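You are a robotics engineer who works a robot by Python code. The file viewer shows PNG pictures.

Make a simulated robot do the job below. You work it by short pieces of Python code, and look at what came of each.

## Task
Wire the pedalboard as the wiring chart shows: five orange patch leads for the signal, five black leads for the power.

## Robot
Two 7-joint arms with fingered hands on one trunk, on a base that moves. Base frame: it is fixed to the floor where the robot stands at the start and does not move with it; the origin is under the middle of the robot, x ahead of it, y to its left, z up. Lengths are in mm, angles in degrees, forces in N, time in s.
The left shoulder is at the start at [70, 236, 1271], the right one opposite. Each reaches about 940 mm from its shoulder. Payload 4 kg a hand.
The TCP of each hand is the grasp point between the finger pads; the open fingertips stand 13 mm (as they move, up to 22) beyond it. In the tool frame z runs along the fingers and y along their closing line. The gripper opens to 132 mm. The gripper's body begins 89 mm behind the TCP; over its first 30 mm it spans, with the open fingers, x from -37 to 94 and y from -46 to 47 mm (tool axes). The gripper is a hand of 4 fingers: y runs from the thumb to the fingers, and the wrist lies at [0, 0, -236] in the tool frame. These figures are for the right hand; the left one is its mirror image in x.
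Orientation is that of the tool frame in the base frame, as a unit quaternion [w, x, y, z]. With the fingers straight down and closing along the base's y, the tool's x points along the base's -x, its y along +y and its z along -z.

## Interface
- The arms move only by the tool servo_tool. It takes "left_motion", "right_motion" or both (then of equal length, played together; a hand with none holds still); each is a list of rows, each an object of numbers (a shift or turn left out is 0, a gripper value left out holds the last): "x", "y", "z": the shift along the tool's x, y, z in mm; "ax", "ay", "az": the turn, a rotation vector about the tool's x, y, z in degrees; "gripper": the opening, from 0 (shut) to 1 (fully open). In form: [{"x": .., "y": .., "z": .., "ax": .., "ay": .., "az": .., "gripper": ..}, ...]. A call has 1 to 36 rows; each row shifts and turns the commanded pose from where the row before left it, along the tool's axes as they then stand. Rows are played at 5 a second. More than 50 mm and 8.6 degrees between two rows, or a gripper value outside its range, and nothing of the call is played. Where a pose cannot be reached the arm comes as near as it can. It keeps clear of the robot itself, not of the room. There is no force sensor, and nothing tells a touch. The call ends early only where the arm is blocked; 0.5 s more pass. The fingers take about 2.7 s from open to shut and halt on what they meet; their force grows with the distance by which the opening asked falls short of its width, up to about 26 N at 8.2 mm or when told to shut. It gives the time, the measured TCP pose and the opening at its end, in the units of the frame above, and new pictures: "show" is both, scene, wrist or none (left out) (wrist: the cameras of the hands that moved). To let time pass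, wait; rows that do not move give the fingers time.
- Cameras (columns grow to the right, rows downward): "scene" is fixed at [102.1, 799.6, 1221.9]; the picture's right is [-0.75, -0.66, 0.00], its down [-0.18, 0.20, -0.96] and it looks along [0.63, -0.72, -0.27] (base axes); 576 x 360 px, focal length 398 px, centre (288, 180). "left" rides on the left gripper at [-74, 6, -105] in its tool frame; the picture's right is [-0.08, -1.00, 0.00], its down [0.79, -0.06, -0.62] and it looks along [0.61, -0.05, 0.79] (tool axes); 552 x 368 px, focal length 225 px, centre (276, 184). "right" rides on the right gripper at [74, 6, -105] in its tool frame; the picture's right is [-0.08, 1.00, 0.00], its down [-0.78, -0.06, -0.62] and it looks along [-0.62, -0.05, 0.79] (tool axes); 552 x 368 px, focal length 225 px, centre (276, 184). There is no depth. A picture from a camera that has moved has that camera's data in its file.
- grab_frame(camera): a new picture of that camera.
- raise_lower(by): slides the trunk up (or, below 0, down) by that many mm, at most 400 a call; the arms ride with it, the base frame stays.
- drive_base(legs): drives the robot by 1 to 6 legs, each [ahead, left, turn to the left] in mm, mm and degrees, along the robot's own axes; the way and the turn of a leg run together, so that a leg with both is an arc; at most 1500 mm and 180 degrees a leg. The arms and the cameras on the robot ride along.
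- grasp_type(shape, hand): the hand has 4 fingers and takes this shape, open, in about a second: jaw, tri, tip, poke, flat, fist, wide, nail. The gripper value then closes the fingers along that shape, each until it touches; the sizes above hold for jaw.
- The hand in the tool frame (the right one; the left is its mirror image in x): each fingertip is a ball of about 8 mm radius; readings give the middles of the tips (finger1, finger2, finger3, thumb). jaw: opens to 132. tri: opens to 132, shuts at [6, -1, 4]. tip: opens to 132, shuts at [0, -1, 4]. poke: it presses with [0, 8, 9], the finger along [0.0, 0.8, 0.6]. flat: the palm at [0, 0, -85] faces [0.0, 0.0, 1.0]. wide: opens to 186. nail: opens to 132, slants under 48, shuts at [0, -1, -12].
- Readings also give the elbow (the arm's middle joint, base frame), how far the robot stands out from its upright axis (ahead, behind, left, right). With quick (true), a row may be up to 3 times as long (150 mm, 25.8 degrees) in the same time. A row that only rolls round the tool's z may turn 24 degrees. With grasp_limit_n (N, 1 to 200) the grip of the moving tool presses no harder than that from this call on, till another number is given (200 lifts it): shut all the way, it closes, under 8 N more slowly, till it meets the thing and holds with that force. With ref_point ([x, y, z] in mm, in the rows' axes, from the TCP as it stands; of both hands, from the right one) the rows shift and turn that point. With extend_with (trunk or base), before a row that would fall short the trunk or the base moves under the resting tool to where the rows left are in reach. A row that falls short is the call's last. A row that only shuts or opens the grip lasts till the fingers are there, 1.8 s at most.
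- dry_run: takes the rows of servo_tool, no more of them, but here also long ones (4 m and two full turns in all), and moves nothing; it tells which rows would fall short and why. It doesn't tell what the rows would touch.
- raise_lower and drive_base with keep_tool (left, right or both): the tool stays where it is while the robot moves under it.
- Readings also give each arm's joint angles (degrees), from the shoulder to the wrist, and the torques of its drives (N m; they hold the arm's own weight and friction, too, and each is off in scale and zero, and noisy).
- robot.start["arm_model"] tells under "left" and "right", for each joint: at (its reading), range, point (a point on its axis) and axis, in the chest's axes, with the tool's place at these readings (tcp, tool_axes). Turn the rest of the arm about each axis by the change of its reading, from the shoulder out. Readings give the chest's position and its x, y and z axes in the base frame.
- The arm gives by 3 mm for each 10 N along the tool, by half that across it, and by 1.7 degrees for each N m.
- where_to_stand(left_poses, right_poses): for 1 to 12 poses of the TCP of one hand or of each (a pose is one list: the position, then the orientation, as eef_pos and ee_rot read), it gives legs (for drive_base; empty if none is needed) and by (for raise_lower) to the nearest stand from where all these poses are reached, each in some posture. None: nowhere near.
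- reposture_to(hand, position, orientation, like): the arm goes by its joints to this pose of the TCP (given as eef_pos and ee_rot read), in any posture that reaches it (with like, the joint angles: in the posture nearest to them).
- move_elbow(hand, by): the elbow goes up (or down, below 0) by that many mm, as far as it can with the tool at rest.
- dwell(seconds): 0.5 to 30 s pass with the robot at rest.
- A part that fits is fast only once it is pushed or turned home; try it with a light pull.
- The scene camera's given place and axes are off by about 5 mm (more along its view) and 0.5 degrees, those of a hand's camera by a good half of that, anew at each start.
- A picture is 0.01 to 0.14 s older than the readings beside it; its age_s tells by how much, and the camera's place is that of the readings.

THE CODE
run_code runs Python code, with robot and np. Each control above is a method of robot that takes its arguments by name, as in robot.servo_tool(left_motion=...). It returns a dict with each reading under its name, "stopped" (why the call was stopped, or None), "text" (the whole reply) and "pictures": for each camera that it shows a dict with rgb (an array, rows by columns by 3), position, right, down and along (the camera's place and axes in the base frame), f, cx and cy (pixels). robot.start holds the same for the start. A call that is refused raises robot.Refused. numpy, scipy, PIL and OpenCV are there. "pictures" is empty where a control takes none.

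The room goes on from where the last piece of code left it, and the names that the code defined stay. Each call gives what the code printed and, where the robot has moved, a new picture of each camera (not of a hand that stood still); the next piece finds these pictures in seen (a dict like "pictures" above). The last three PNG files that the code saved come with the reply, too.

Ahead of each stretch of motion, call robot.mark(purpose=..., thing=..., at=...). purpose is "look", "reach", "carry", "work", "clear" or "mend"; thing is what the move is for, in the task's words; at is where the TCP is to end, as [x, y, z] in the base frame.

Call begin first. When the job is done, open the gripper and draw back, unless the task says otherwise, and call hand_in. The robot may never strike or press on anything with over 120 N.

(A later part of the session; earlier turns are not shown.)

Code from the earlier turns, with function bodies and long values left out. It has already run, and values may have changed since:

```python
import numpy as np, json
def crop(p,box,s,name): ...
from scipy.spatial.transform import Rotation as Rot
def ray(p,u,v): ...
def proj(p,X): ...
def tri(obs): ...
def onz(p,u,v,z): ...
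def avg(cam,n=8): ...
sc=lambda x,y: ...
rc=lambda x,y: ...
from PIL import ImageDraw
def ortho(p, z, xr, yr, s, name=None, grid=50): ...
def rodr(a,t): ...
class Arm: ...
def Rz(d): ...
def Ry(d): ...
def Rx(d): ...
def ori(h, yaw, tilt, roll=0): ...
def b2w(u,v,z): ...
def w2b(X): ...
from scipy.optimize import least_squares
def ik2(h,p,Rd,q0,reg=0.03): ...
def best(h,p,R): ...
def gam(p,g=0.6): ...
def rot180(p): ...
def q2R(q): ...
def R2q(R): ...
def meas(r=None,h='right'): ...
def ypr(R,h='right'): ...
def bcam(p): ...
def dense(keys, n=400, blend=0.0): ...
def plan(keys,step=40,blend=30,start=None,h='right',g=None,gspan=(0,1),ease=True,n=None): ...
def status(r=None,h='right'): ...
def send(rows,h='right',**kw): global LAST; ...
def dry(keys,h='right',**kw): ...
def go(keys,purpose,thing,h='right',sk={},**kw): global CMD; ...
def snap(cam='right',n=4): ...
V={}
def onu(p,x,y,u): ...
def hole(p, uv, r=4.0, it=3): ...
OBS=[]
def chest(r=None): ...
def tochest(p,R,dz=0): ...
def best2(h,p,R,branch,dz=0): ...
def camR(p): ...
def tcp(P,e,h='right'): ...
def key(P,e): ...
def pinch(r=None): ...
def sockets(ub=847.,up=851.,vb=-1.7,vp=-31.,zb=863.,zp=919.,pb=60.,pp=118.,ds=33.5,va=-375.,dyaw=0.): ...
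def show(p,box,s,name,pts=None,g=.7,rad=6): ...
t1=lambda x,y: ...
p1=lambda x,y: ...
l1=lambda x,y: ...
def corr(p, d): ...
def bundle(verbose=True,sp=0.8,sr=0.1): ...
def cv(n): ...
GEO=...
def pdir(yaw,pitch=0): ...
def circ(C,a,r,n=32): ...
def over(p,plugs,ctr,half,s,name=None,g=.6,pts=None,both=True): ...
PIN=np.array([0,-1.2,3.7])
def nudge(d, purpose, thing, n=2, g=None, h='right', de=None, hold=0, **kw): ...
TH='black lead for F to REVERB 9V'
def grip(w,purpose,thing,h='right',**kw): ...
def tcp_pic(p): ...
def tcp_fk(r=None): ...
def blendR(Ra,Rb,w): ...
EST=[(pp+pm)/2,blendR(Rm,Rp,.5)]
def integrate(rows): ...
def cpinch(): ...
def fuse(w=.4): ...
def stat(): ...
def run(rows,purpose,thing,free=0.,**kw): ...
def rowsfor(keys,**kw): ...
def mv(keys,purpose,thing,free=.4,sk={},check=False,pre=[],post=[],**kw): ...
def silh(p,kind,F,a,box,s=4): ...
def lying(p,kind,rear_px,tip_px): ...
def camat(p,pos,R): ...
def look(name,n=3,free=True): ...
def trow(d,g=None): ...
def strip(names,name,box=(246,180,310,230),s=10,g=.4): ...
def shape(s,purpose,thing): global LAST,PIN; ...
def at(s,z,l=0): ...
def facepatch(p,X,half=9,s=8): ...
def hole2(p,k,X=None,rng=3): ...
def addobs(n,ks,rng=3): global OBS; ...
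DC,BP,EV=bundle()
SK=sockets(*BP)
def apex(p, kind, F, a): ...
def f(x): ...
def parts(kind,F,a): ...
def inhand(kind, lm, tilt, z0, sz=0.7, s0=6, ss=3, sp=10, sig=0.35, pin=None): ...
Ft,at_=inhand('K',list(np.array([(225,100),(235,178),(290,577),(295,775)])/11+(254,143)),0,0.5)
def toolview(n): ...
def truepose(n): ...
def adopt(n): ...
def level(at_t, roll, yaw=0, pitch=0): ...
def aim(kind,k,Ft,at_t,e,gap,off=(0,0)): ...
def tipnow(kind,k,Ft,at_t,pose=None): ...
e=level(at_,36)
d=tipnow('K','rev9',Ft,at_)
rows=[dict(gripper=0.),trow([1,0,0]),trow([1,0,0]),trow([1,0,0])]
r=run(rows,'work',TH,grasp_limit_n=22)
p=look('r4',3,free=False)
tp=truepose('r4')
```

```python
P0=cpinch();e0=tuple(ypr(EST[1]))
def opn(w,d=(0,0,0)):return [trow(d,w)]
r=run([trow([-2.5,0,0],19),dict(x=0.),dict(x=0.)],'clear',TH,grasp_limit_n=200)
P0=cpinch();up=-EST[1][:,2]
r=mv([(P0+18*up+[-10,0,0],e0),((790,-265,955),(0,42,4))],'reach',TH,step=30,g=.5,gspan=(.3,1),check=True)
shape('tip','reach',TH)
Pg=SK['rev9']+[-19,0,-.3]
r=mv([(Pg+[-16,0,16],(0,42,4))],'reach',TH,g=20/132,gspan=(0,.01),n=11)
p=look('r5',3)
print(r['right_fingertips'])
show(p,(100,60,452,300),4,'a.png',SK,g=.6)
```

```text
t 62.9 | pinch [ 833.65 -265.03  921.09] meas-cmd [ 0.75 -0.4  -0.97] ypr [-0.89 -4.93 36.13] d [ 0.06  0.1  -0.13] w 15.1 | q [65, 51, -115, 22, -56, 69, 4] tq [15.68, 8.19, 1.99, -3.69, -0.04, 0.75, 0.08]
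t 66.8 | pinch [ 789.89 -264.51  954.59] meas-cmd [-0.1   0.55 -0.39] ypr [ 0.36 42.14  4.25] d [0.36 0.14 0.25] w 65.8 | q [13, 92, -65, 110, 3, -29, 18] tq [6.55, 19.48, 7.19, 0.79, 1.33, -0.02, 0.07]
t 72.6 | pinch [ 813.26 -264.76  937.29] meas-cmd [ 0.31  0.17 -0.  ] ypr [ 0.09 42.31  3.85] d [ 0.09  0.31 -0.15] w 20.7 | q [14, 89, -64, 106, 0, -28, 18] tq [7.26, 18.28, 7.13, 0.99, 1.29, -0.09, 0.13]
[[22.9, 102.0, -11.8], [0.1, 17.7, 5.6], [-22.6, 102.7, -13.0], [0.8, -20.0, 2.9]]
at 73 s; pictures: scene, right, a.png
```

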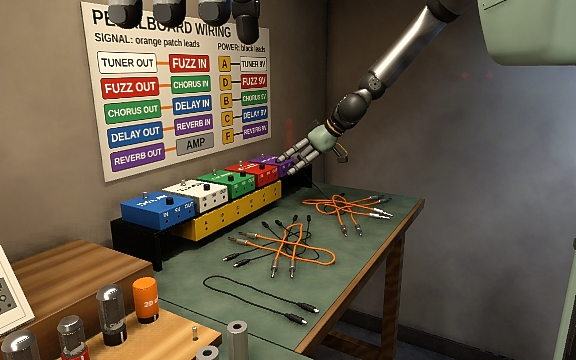

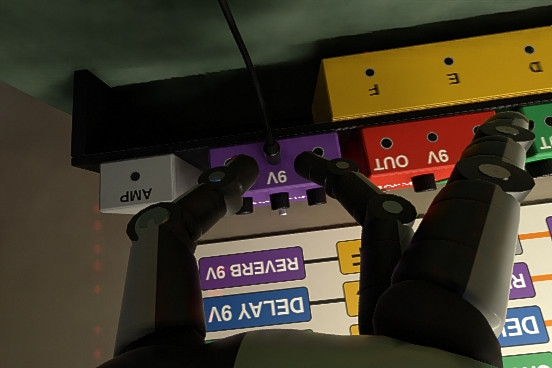

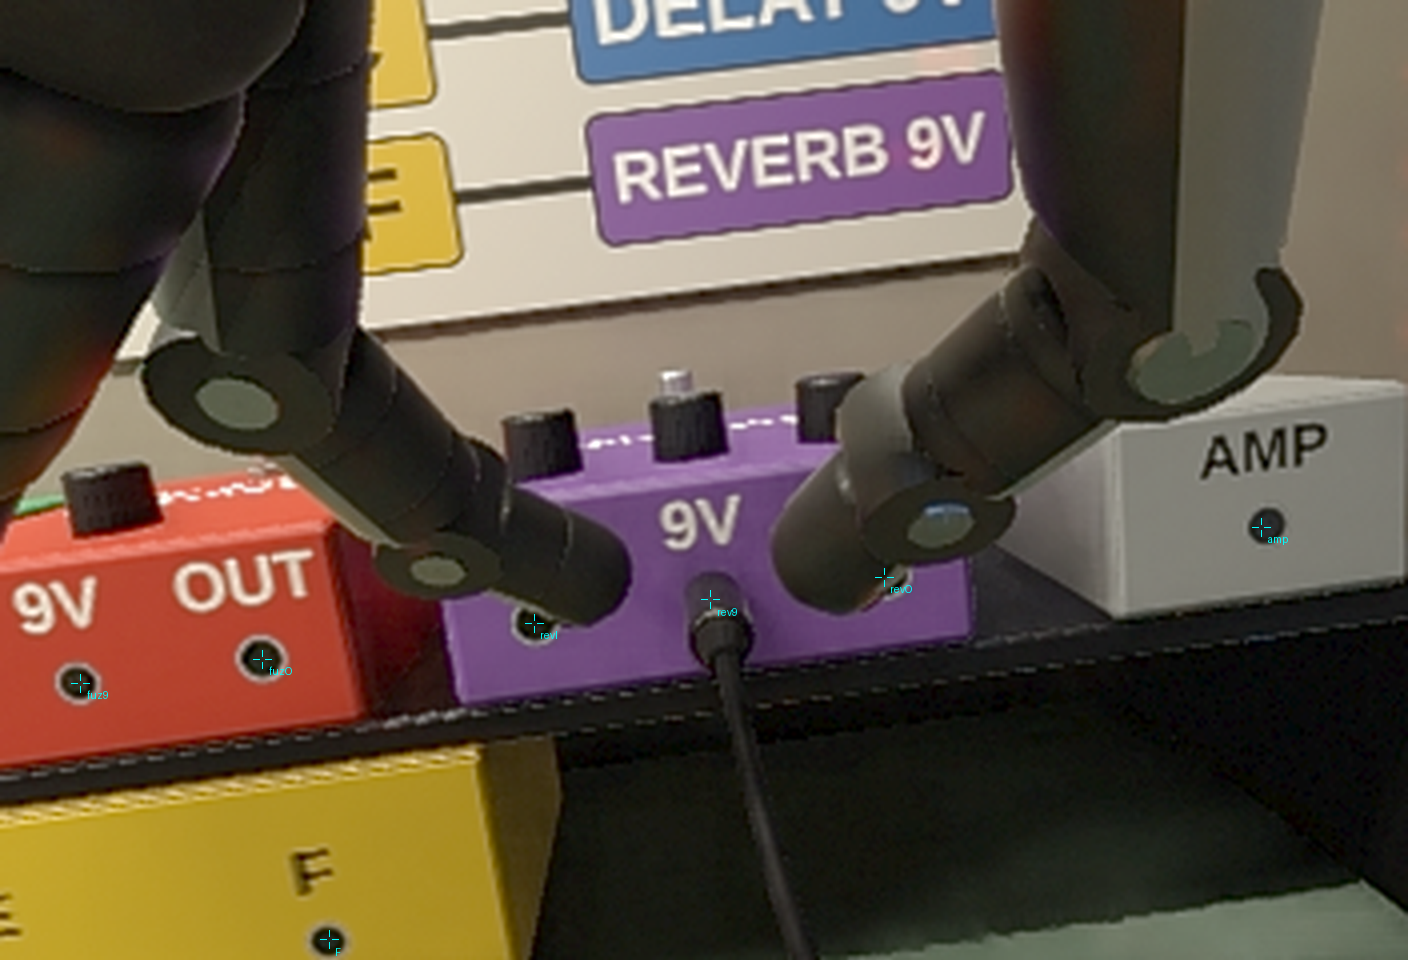

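```python
addobs('r5',['fuz9','fuzO','amp','F','E','D'])
addobs('r2',['rev9','revO','fuzO','fuz9','F','E'])
DC,BP,EV=bundle();SK=sockets(*BP)
adopt('r5')
Pg=SK['rev9']+[-18.5,0,-.5]
r=mv([(Pg,(0,42,4))],'reach',TH,n=3,free=0,post=[dict(gripper=4/132),dict(x=0.)])
print(r['right_fingertips'])
p=look('r6',3,free=False)
addobs('r6',['fuz9','fuzO','amp','F','E'])
tp=truepose('r6');print('true-cmd',tp[0]-EST[0])
def plug_from_socket(k,tp):return tp[1].T@(SK[k]-tp[0]),tp[1].T@np.array([1.,0,0])
Ft,at_=plug_from_socket('rev9',tp);print(Ft,at_)
over(toolview('r6'),[('K',Ft,at_)],np.array([278,203]),(30,30),11,'a.png',g=.4)
```

```text
fuz9 [0.41 0.06] 71 | fuzO [0.22 0.09] 89 | amp [-0.99  0.08] 58 | F [ 0.21 -0.41] 60 | E [ 0.64 -0.4 ] 70 | D [ 1.14 -0.41] 68 | 
rev9 [-0.88  0.81] 27 | revO [-0.76  0.99] 17 | fuzO [-1.34  0.48] 61 | fuz9 [-1.62  0.52] 52 | F [-1.56  0.93] 46 | E [-1.67  0.61] 34 | 
cam [ 0.42 -0.86  0.89 -0.02  0.01 -0.  ] [0.43 0.51 0.84 0.14 0.09 0.08]
board [ 848.74  848.62   -2.85  -32.85  863.29  921.36   60.06  116.12   33.06 -371.38   -0.1 ] 
   sd [0.83 0.8  0.85 0.75 0.63 0.6  0.2  0.36 0.12 0.75 0.12]
rms 0.23552989445664627
[827.   826.1  827.28 826.83 826.52 826.24 826.49 826.35 826.57 825.71]
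pose fix [ 0.8   0.14 -0.36] [-0.01 -0.02 -0.03] res 0.2
true-cmd [ 0.97  0.14 -0.22]
t 75.2 | pinch [ 828.16 -263.99  920.37] meas-cmd [-1.49  1.1  -0.49] ypr [ 0.18 41.84  3.85] d [ 0.18 -0.16 -0.15] w 10.7 | q [15, 86, -63, 102, -1, -27, 17] tq [7.13, 18.74, 6.99, 1.42, 1.32, 0.16, 0.05]
[[23.2, 88.2, -1.1], [-0.2, 9.3, 3.4], [-22.8, 89.7, -1.6], [0.3, -12.8, 1.9]]
fuz9 [84.47  1.94] 5 | fuzO [ 1.1  -0.15] 61 | amp [ 0.91 -0.23] 62 | F [ 1.13 -0.31] 69 | E [ 1.32 -0.28] 75 | 
pose fix [ 0.28 -1.05  0.18] [ 0.01  0.04 -0.04] res 444.2
true-cmd [-0.94  0.12 -0.  ]
[-14.85  -1.33  16.27] [-0.75 -0.    0.67]
box (248, 173, 308, 233) s 11
at 75 s; pictures: scene, right, a.png
```

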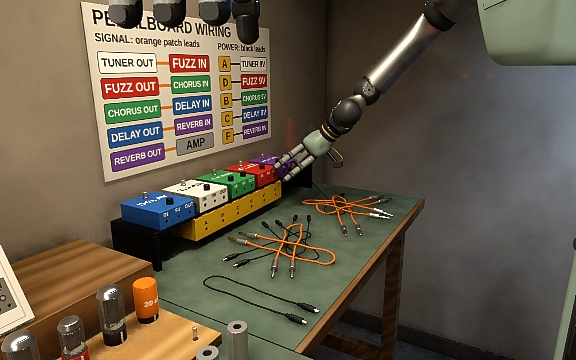

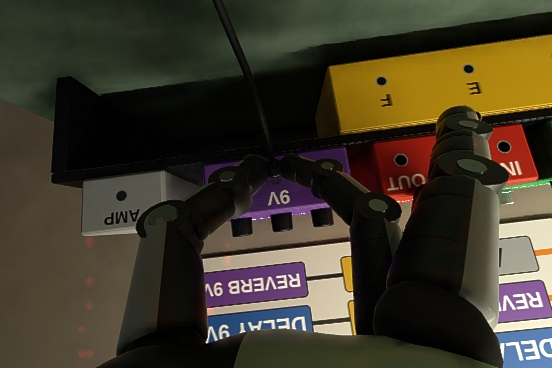

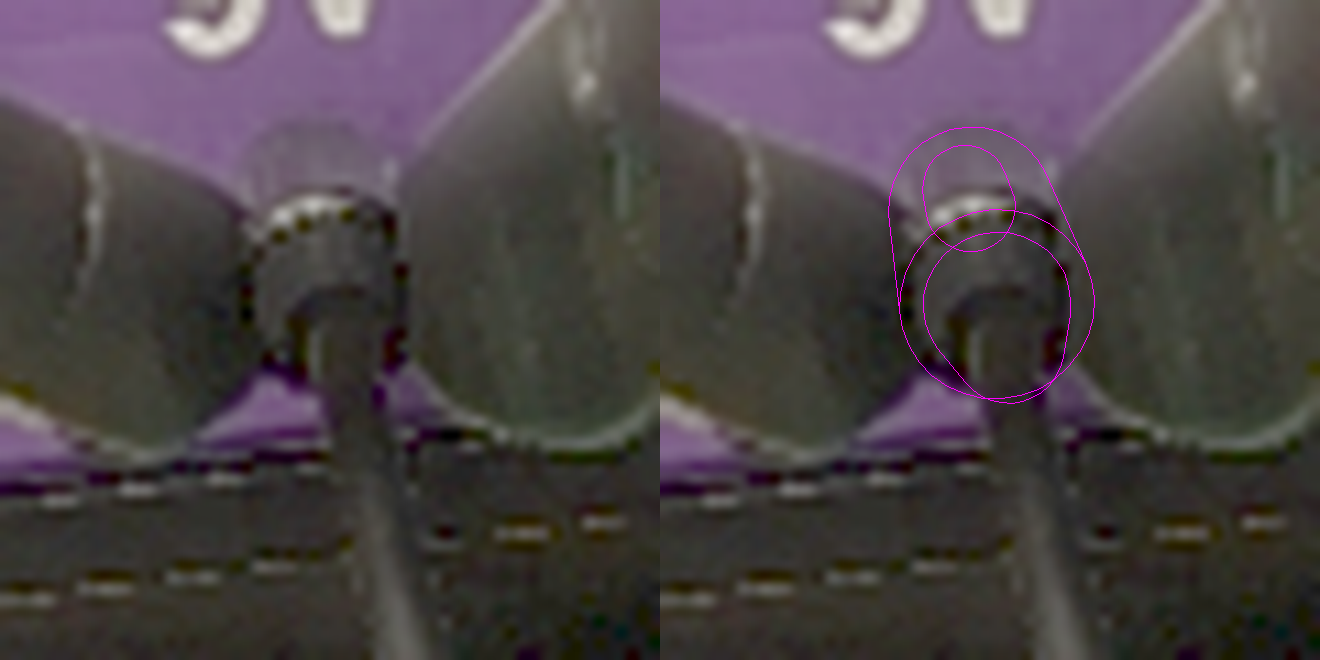

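```python
def addobs(n,ks,rng=3,minsc=12):
    global OBS
    OBS=[o for o in OBS if o[0]!=n]
    for k in ks:
        try:uv,d,sc_=hole2(cv(n),k,rng=rng)
        except Exception as ex:continue
        ok=sc_>=minsc and np.abs(d).max()<rng-.2
        if ok:OBS.append((n,k,uv))
        print(k,d[1:].round(1),round(float(sc_)),'' if ok else 'X',end=' | ')
    print()
addobs('r6',['fuzO','amp','F','E']);tp=truepose('r6');Ft,at_=plug_from_socket('rev9',tp)
r=run([trow([-3,0,0])]*3+[trow([-5,0,0])]*2,'carry',TH)
print(r['right_fingertips'])
p=look('r7',3)
strip(['r6','r7'],'a.png',box=(248,165,308,233),s=11,g=.4)
```

```text
fuzO [ 1.1 -0.2] 61  | amp [ 0.9 -0.2] 62  | F [ 1.1 -0.3] 69  | E [ 1.3 -0.3] 75  | 
pose fix [ 0.19 -0.96  0.15] [-0.02 -0.01 -0.04] res 0.2
t 76.7 | pinch [ 808.69 -266.12  920.07] meas-cmd [-1.95 -1.03 -0.79] ypr [-0.07 41.83  3.83] d [-0.07 -0.17 -0.17] w 9.7 | q [13, 88, -64, 105, 2, -28, 17] tq [7.38, 18.74, 7.21, 1.38, 1.45, -0.02, 0.12]
[[23.5, 78.1, 3.7], [-0.2, 9.3, 3.4], [-22.8, 78.3, 3.6], [0.3, -12.8, 1.9]]
at 77 s; pictures: scene, right, a.png
```

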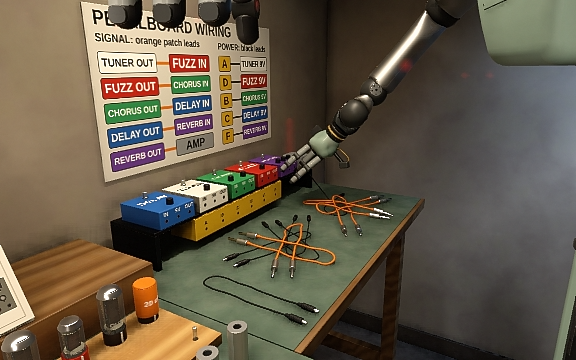

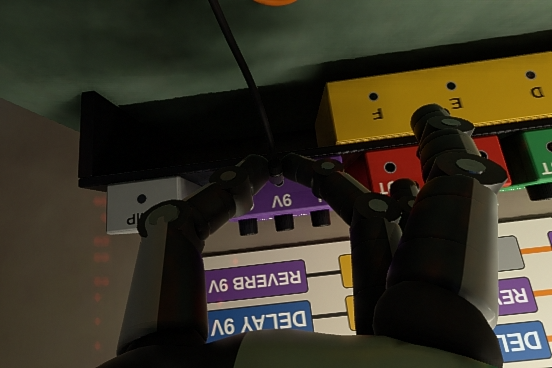

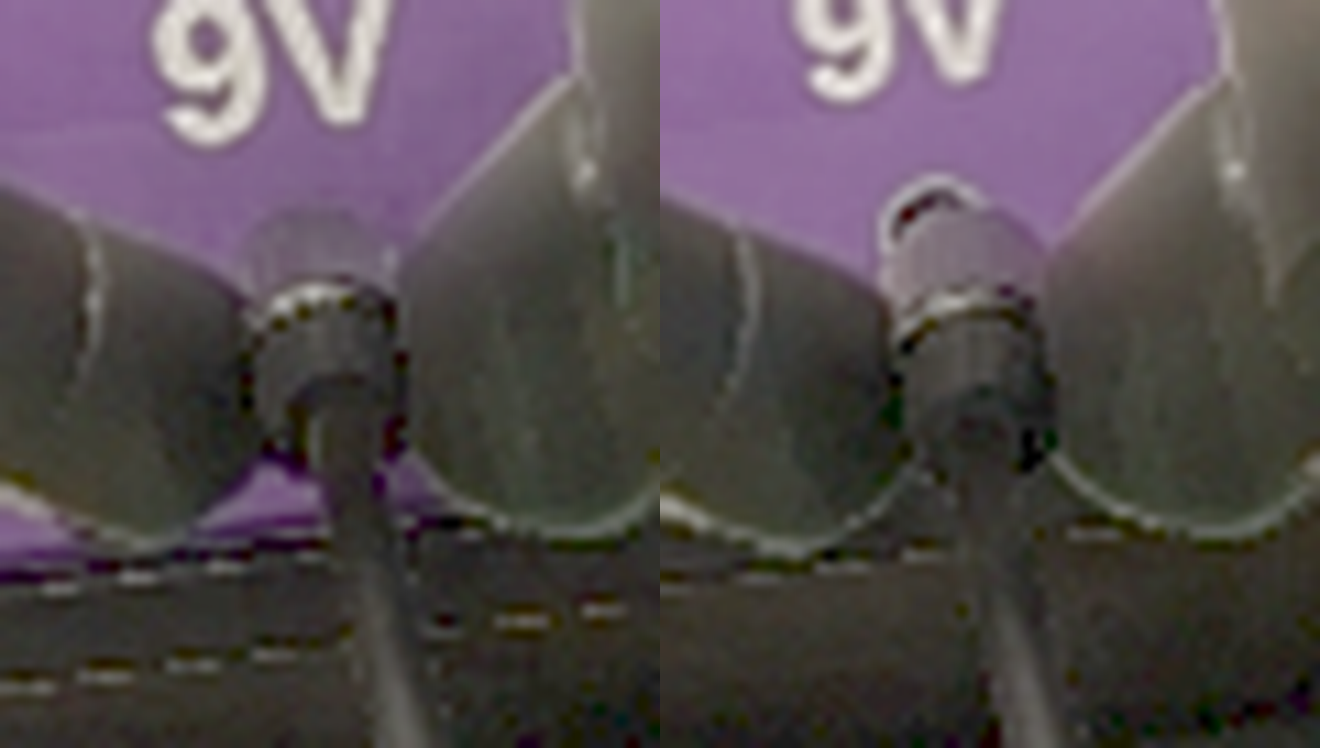

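```python
e=(1.5,42,4)
r=mv([((803,-235,900),e),(aim('K','F',Ft,at_,e,12),e)],'carry',TH,step=22,check=True)
print(r['right_fingertips'])
p=look('F2',4)
addobs('F2',['F','E','fuzO','fuz9','revO','amp','C','D'])
adopt('F2')
show(p,(100,60,452,300),3,'b.png',SK,g=.6)
over(toolview('F2'),[('K',Ft,at_)],np.array([278,198]),(26,30),13,'a.png',g=.4)
```

```text
t 78.5 | pinch [ 805.77 -182.66  861.26] meas-cmd [-2.09  0.78 -1.4 ] ypr [ 1.31 41.67  3.93] d [-0.19 -0.33 -0.07] w 9.6 | q [14, 73, -64, 100, 3, -36, 8] tq [8.13, 15.6, 6.78, 2.76, 1.5, 0.14, 0.02]
[[23.5, 78.1, 3.7], [-0.2, 9.3, 3.4], [-22.8, 78.3, 3.6], [0.3, -12.8, 1.9]]
F [0.2 0.8] 40  | E [0.4 0.7] 68  | fuzO [0.1 0.9] 96  | fuz9 [0.1 0.9] 87  | revO [-0.2  0.8] 41  | amp [-0.1  0.7] 62  | C [0.4 1. ] 80  | D [-2.2 -2.7] 5 X | 
pose fix [ 0.25 -0.16 -0.8 ] [-0.05  0.01 -0.  ] res 0.8
true-cmd [-0.09 -0.02 -1.07]
box (252, 168, 304, 228) s 13
at 79 s; pictures: scene, right, b.png, a.png
```

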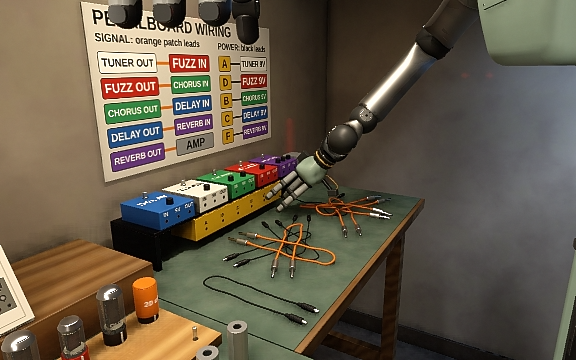

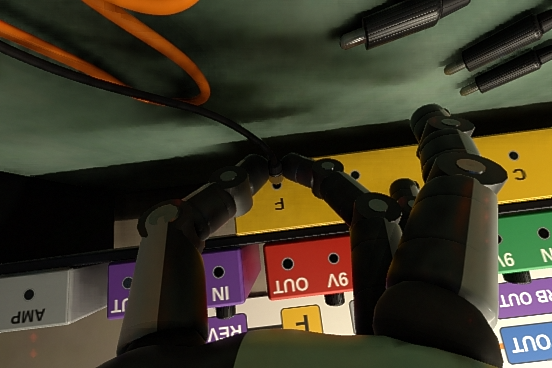

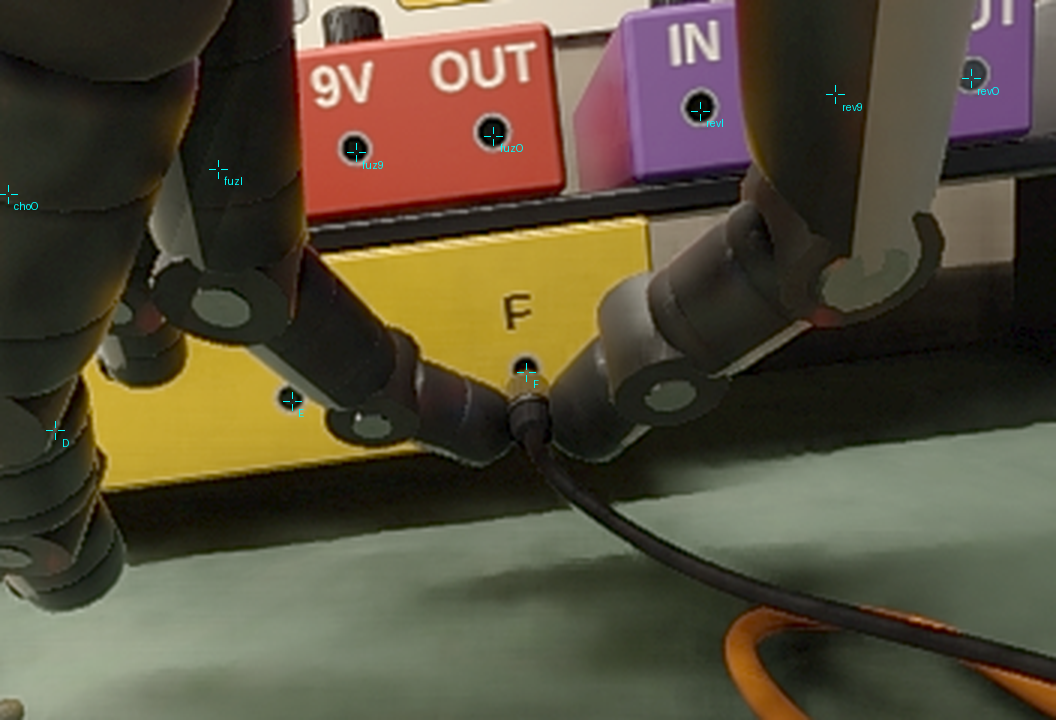

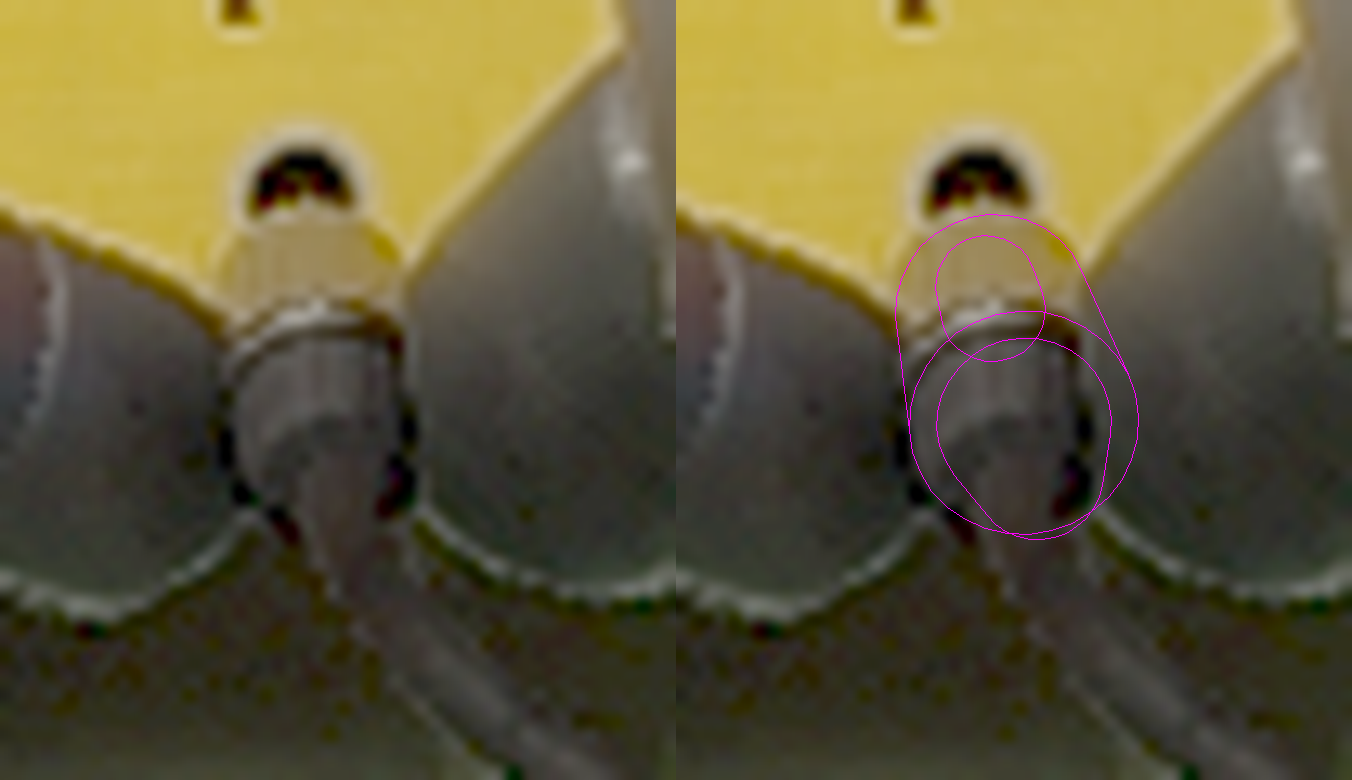

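```python
def apex(p,kind,F,a):
    # (centre column, top row) of: tip ball, front rim, boot root, boot end
    G=GEO[kind];out=[]
    C=F+a*(G['Lt']-G['rt']);z=(C-p['position'])@p['along'];out.append(proj(p,C)+[0,-G['rt']*p['f']/z])
    for C,r in ((F,G['r']),(F-a*G['L'],G['rb'][0]),(F-a*(G['L']+G['Lboot']),G['rb'][1])):
        q=proj(p,circ(C,a,r,180));out.append([(q[:,0].min()+q[:,0].max())/2,q[:,1].min()])
    return np.array(out)
def LM(l,org,s):return [None if q is None else np.array(q)/s+org for q in l]
Ft2,at2=inhand('K',LM([None,(310,208),(318,330),(332,418)],(252,168),13),42,-1,sz=3,s0=4.3,ss=.7)
print(Ft,at_,'->',Ft2,at2)
over(toolview('F2'),[('K',Ft2,at2)],np.array([278,198]),(26,30),13,'a.png',g=.4)
print(level(at2,4),tipnow('K','F',Ft2,at2))
```

```text
s,side,drop,pitch,yaw [ 4.33  0.82 -0.85  0.75 -1.78] sd [0.7  0.12 0.2  0.54 0.51] res [-0.1 -0.1  0.3  0.4 -0.2 -0.3]
[-14.92  -1.41  16.31] [-0.75 -0.    0.67] -> [-15.12  -0.99  15.83] [-0.75 -0.03  0.66]
box (252, 168, 304, 228) s 13
(np.float64(1.7865396522728532), np.float64(41.37093587831508), 4) [-13.36   0.52  -1.45]
at 79 s; pictures: a.png
```

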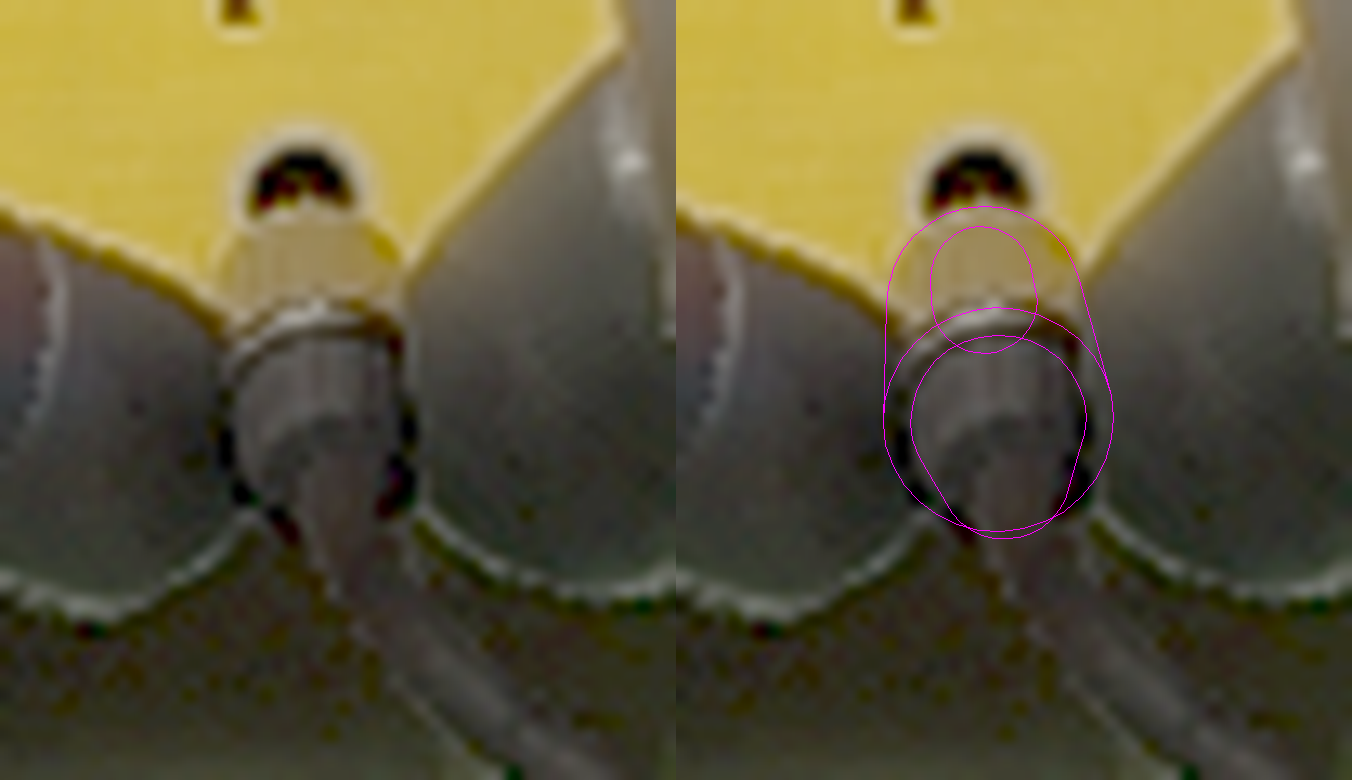

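```python
Ft,at_=Ft2,at2
def straight(keys,purpose,thing,**sk):
    # one row per key (pinch point, angles)
    rows=[];p,R=EST
    for P,e in keys:
        Rn=ori('right',*e);pn=np.array(P,float)-Rn@PIN;dp=R.T@(pn-p);rv=np.degrees(Rot.from_matrix(R.T@Rn).as_rotvec())
        rows.append(dict(zip(['x','y','z','ax','ay','az'],map(float,np.r_[dp,rv]))));p,R=pn,Rn
    return run(rows,purpose,thing,**sk)
e0=level(at_,4);e1=(e0[0]+.8,e0[1],4)
keys=[(aim('K','F',Ft,at_,e1,g),e1) for g in (6,2,-.5,-3)]
for g,dy in ((-5.5,1.8),(-8,2.6),(-10,3.2),(-11.5,3.2)):
    keys.append((aim('K','F',Ft,at_,e0,g),(e0[0]+dy,e0[1],4)))
r=straight(keys,'work',TH)
print(r['right_fingertips'])
def check(n,kind,k,ks,box=(248,165,308,233),prev=None):
    p=look(n,3,free=False);addobs(n,ks)
    tp=truepose(n);print('true-cmd',tp[0]-EST[0],'tip-socket',tipnow(kind,k,Ft,at_,tp));return tp
tp=check('F3','K','F',['E','fuzO','fuz9','revI','revO','amp','C'])
strip(['F2','F3'],'a.png',box=(248,165,308,233),s=11,g=.4)
```

```text
t 80.9 | pinch [ 829.22 -184.62  863.73] meas-cmd [-2.32 -0.83  1.37] ypr [ 4.89 40.95  3.79] d [-0.09 -0.42 -0.21] w 9.7 | q [17, 72, -63, 96, -1, -30, 7] tq [12.27, 16.5, 10.2, 1.76, 2.79, 0.03, 0.11]
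[[23.5, 78.1, 3.7], [-0.2, 9.3, 3.4], [-22.8, 78.3, 3.6], [0.3, -12.8, 1.9]]
E [0. 1.] 57  | fuzO [0. 1.] 103  | fuz9 [-0.  1.] 85  | revI [-0.1  1.2] 46  | revO [-0.1  1.2] 69  | code46:16: RuntimeWarning: invalid value encountered in scalar divide
  di=.5*(c[i-1,j]-c[i+1,j])/(c[i-1,j]-2*c[i,j]+c[i+1,j]);dj=.5*(c[i,j-1]-c[i,j+1])/(c[i,j-1]-2*c[i,j]+c[i,j+1])
amp [nan nan] 0 X | C [-0.2  0.9] 85  | 
pose fix [ 0.07  0.04 -1.05] [0.04 0.01 0.06] res 0.3
true-cmd [-2.52 -0.57  0.18] tip-socket [ 8.88  0.88 -0.02]
at 81 s; pictures: scene, right, a.png
```

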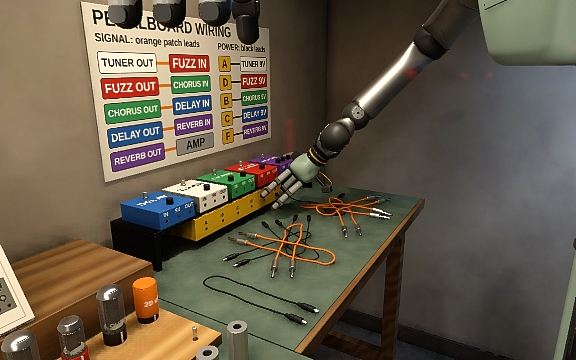

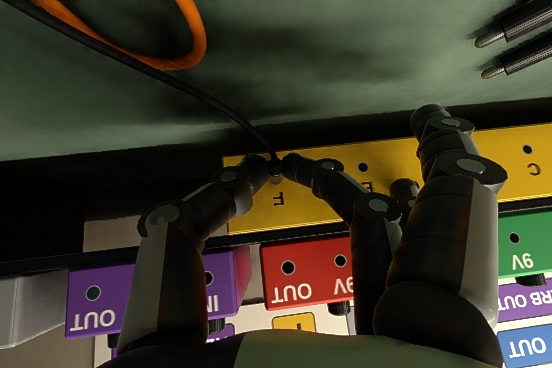

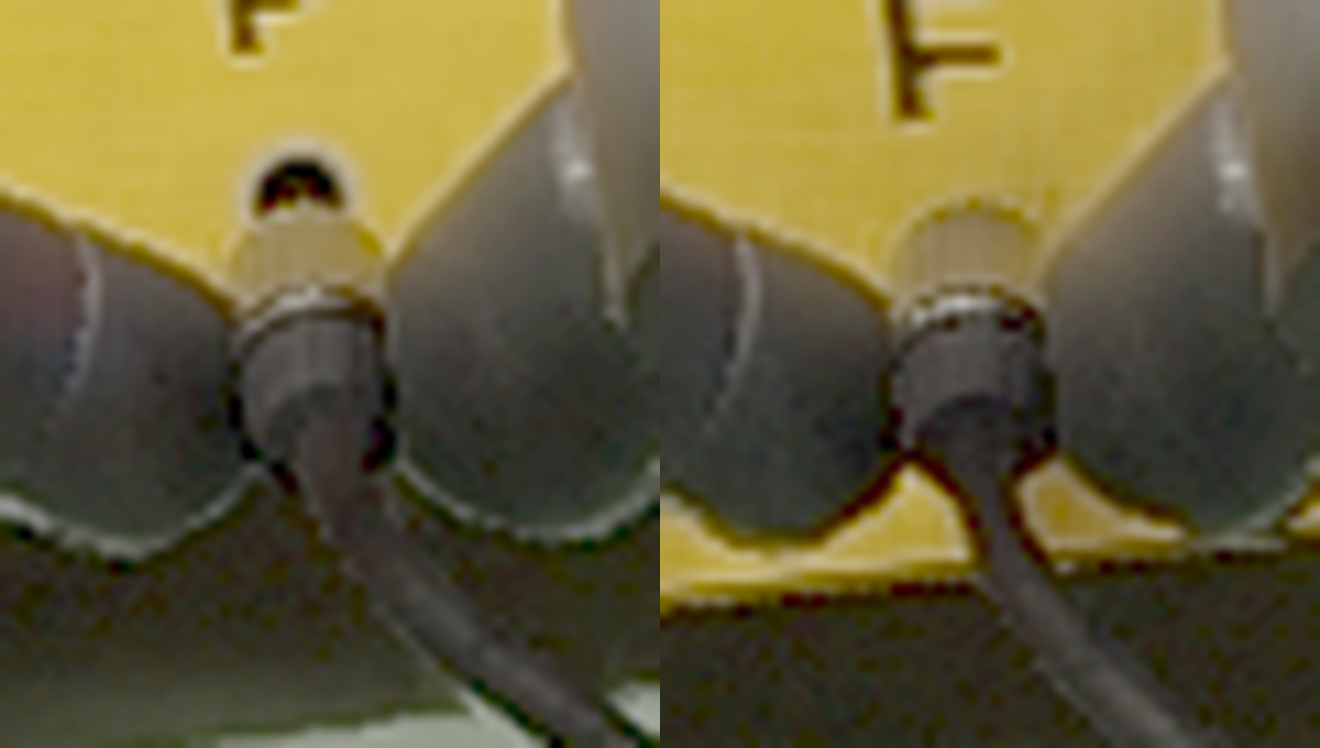

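```python
r=run([trow([1.8,0,0]),trow([0,0,0])],'work',TH)
tp=check('F4','K','F',['E','fuzO','fuz9','revI','revO','C'])
r=run([trow([-3,0,0]),trow([-2.3,0,0])],'work',TH)
tp=check('F5','K','F',['E','fuzO','fuz9','revI','revO','C'])
strip(['F4','F5'],'a.png',box=(248,165,308,233),s=11,g=.4)
```

```text
t 81.3 | pinch [ 829.57 -184.38  862.53] meas-cmd [-3.76 -0.59  0.17] ypr [ 5.04 40.96  3.85] d [ 0.05 -0.41 -0.15] w 9.7 | q [17, 72, -63, 96, -2, -30, 7] tq [12.05, 16.3, 10.82, 1.13, 3.15, 0.02, -0.04]
E [-0.3  0. ] 55  | fuzO [-0.1 -0.1] 105  | fuz9 [-0.2 -0.1] 85  | revI [-0.2 -0. ] 45  | revO [-0.2  0. ] 72  | C [-0.8 -0. ] 79  | 
pose fix [-0.15  0.19  0.02] [0.02 0.01 0.07] res 0.4
true-cmd [-3.74 -0.59  0.81] tip-socket [9.46 0.87 0.59]
t 81.9 | pinch [ 829.15 -184.49  862.84] meas-cmd [ 1.11 -0.71  0.47] ypr [ 5.03 41.15  4.09] d [ 0.04 -0.23  0.09] w 9.6 | q [17, 73, -63, 96, -1, -30, 7] tq [9.99, 17.85, 8.76, 2.08, 2.19, -0.12, -0.01]
E [ 0.3 -0.1] 59  | fuzO [ 0.5 -0.2] 106  | fuz9 [ 0.3 -0.2] 89  | revI [ 0.5 -0.2] 49  | revO [ 0.7 -0.2] 72  | C [-0.2  0. ] 86  | 
pose fix [-0.39 -0.46  0.17] [-0.01  0.    0.04] res 0.3
true-cmd [ 1.19 -0.66  1.08] tip-socket [9.09 0.79 0.96]
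at 82 s; pictures: scene, a.png
```

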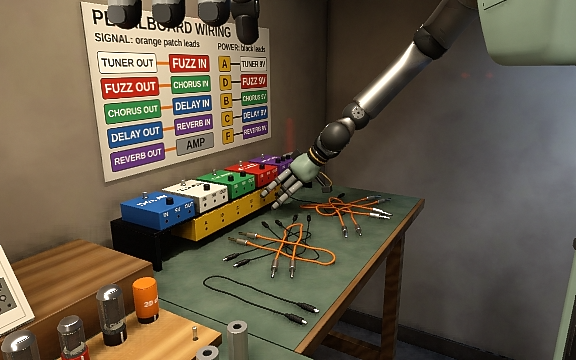

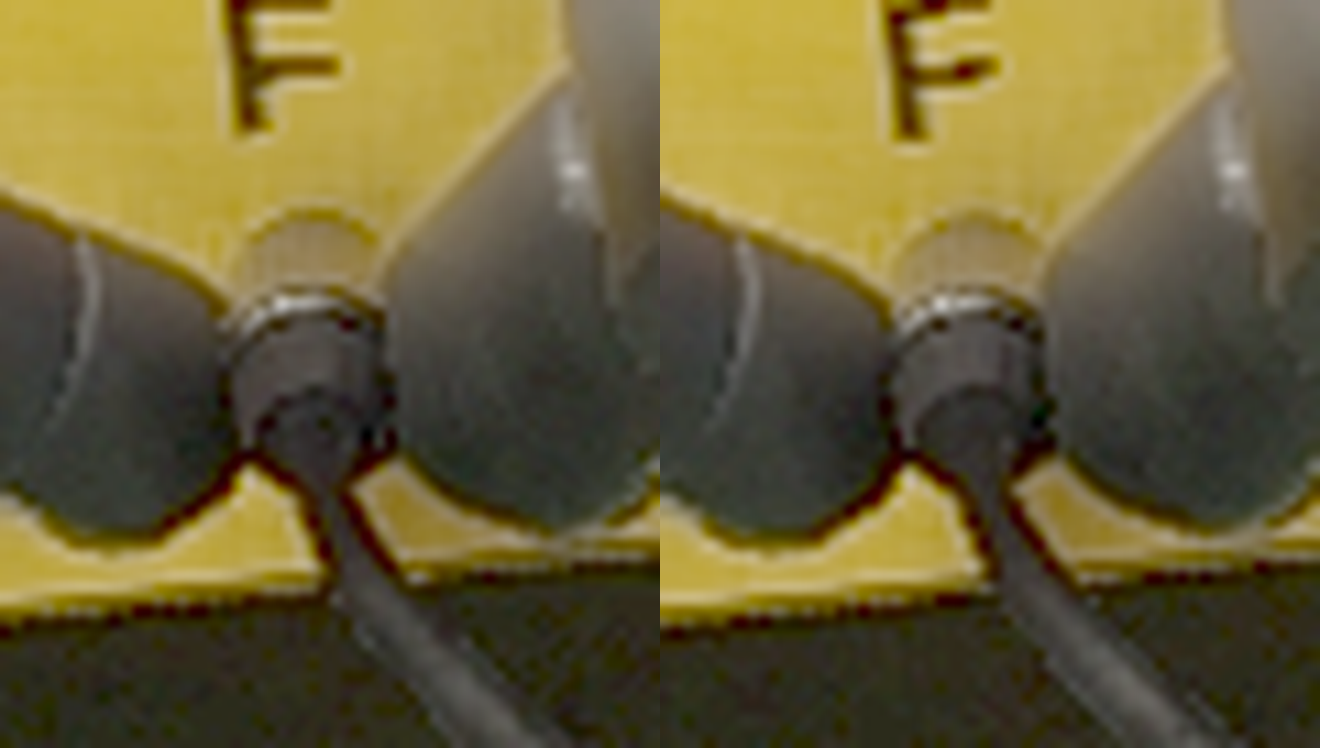

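```python
r=run([trow([1,0,0],20),dict(x=0.)],'clear',TH)
P0=cpinch();e0=tuple(ypr(EST[1]))
TH='black lead for D to FUZZ 9V'
r=mv([(P0+[-20,0,24],e0),((740,-130,940),(-5,15,0)),((680,-70,990),(-10,-5,0))],'reach',TH,step=40,g=.9,gspan=(.25,1),check=True)
shape('nail','reach',TH)
p=look('top2',3)
ortho(gam(p,.65),826,(540,870),(-330,280),2.4,'a.png')
show(p,(250,150,450,260),6,'b.png',g=.6)
```

```text
t 82.9 | pinch [ 829.94 -184.13  865.14] meas-cmd [ 0.89 -0.35  2.77] ypr [ 5.03 41.25  4.07] d [ 0.04 -0.12  0.07] w 14.3 | q [17, 73, -63, 96, -1, -30, 7] tq [9.41, 16.28, 7.53, 1.77, 1.58, 0.05, 0.04]
t 85.4 | pinch [679.67 -69.47 989.71] meas-cmd [-0.37  0.54 -0.29] ypr [-9.62 -4.47 -0.06] d [ 0.38  0.53 -0.06] w 66.8 | q [69, 63, -82, 111, -84, -8, 78] tq [13.78, 4.3, 8.62, 1.53, -0.12, 0.25, -0.04]
at 86 s; pictures: scene, right, a.png, b.png
```

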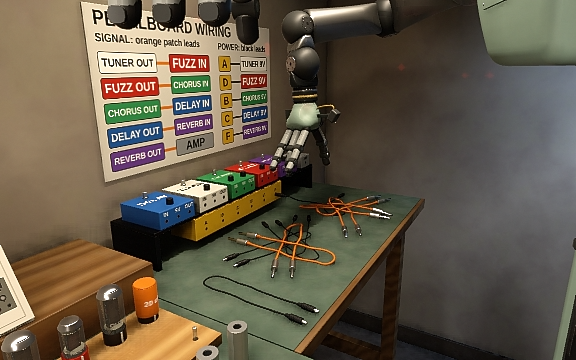

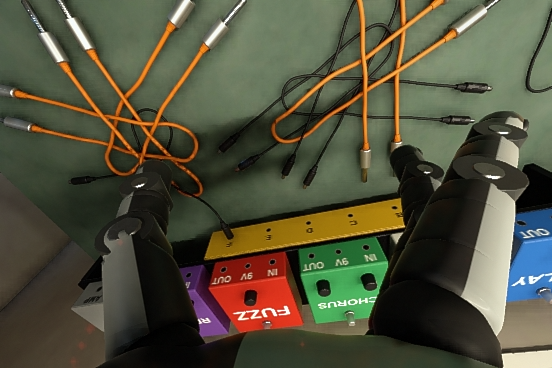

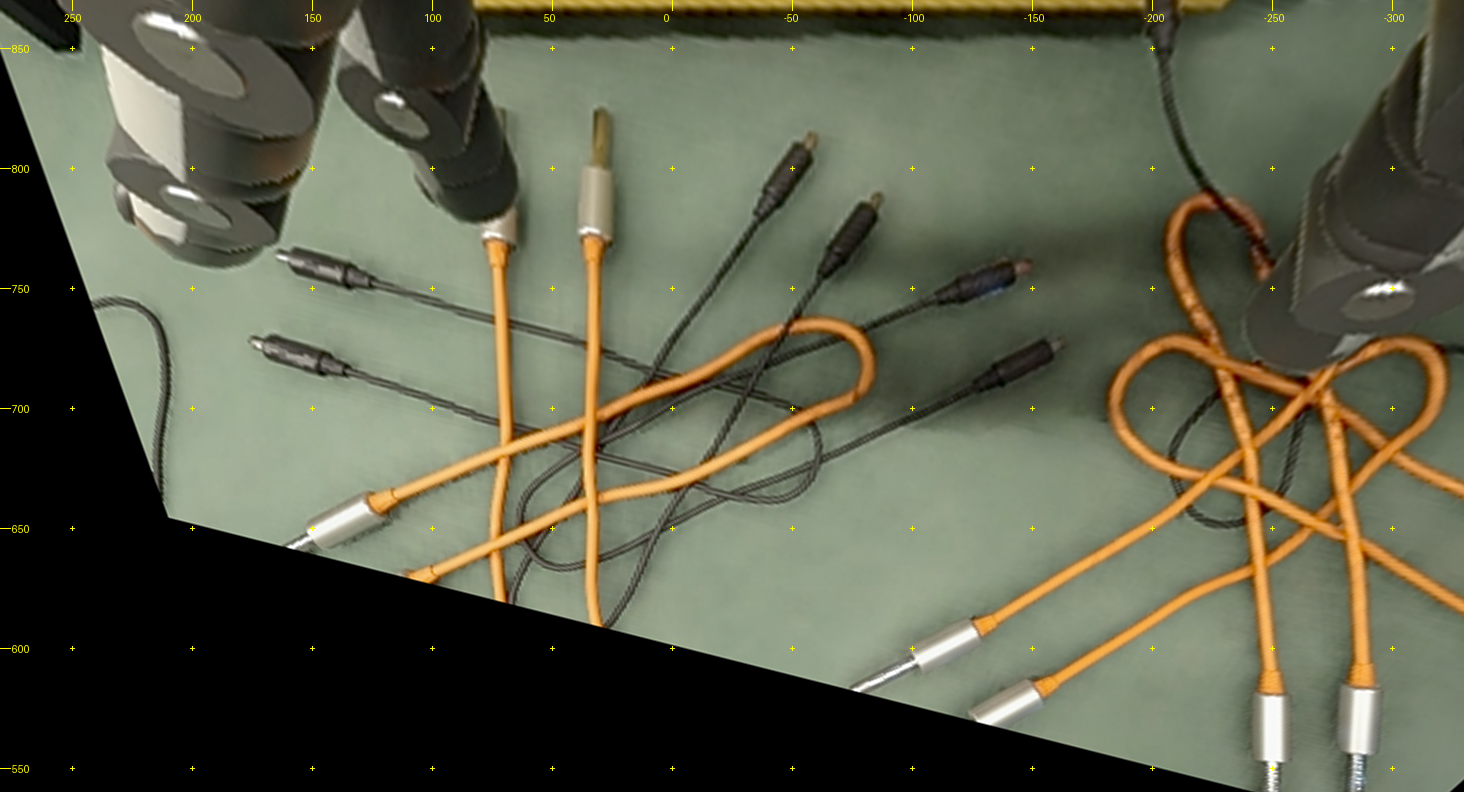

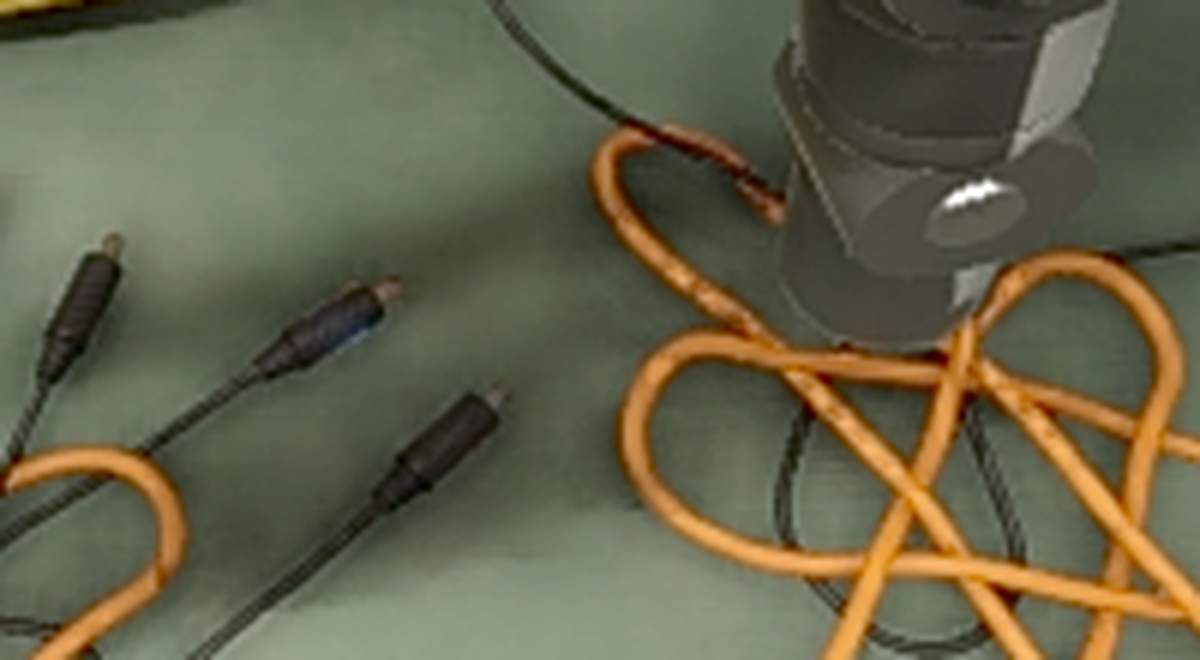

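```python
TH='black lead for B to CHORUS 9V'
r=mv([((770,-52,905),(3,0,1)),((790,-49,868),(3,0,1))],'reach',TH,g=27/132,gspan=(0,.01),n=11,check=True,sk=dict(grasp_limit_n=5))
p=look('k1',3)
addobs('k1',['C','D','E','choI','cho9','choO','B']);adopt('k1')
def tv(n):return corr(camat(V[n],EST[0],EST[1]),DC)
def foot(im,xr,yr,s,P,yaw,kind='nail',w=22,tilt=0):
    d=ImageDraw.Draw(im);a=pdir(yaw)[:2];l=np.array([-a[1],a[0]]);P=np.array(P[:2],float)
    px=lambda q:((yr[1]-q[1])*s,(xr[1]-q[0])*s)
    def disc(q,r):
        c=px(q);d.ellipse([c[0]-r*s,c[1]-r*s,c[0]+r*s,c[1]+r*s],outline=(0,255,255))
    disc(P+l*(w/2+7.7),7.7);disc(P-l*(w/2+9.1),9.1)
    if kind=='nail':
        disc(P+l*(w/2+30),10);disc(P-l*(w/2+31),10.5);disc(P+l*102+a*23,8);disc(P+l*102-a*23,8)
    else:
        t=np.radians(tilt);disc(P+l*102-a*(23*np.cos(t)+15*np.sin(t)),8)
    d.line([px(P-a*5),px(P+a*5)],fill=(0,255,255))
def plan_view(p,xr,yr,s,feet=(),name='b.png',z=826.3,g=.6,grid=10):
    im=ortho(gam(p,g),z,xr,yr,s,None,grid=grid)
    for f in feet:foot(im,xr,yr,s,*f)
    im.save(name)
plan_view(tv('k1'),(735,850),(-150,100),5.6,[((798.5,-49.5),4,'nail',27)])
```

```text
t 89.1 | pinch [788.46 -51.87 868.49] meas-cmd [-1.54 -2.9   0.48] ypr [ 3.01 -0.02  0.81] d [ 0.01 -0.02 -0.19] w 28.3 | q [70, 47, -102, 76, -61, -7, 47] tq [18.06, 4.69, 7.55, 0.99, 0.09, 0.03, 0.12]
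C [-0.  -0.2] 72  | D [-0.1 -0.2] 43  | E [ 0.  -0.1] 12  | choI [-1.2 -1.4] 17  | cho9 [-0.2  0.1] 31  | choO [-0.2 -0.2] 18  | B [ 3.9 -1.3] 1 X | 
pose fix [-0.32  0.19  0.33] [ 0.   -0.04 -0.01] res 8.7
true-cmd [-0.4  -0.28  0.29]
at 89 s; pictures: scene, right, b.png
```

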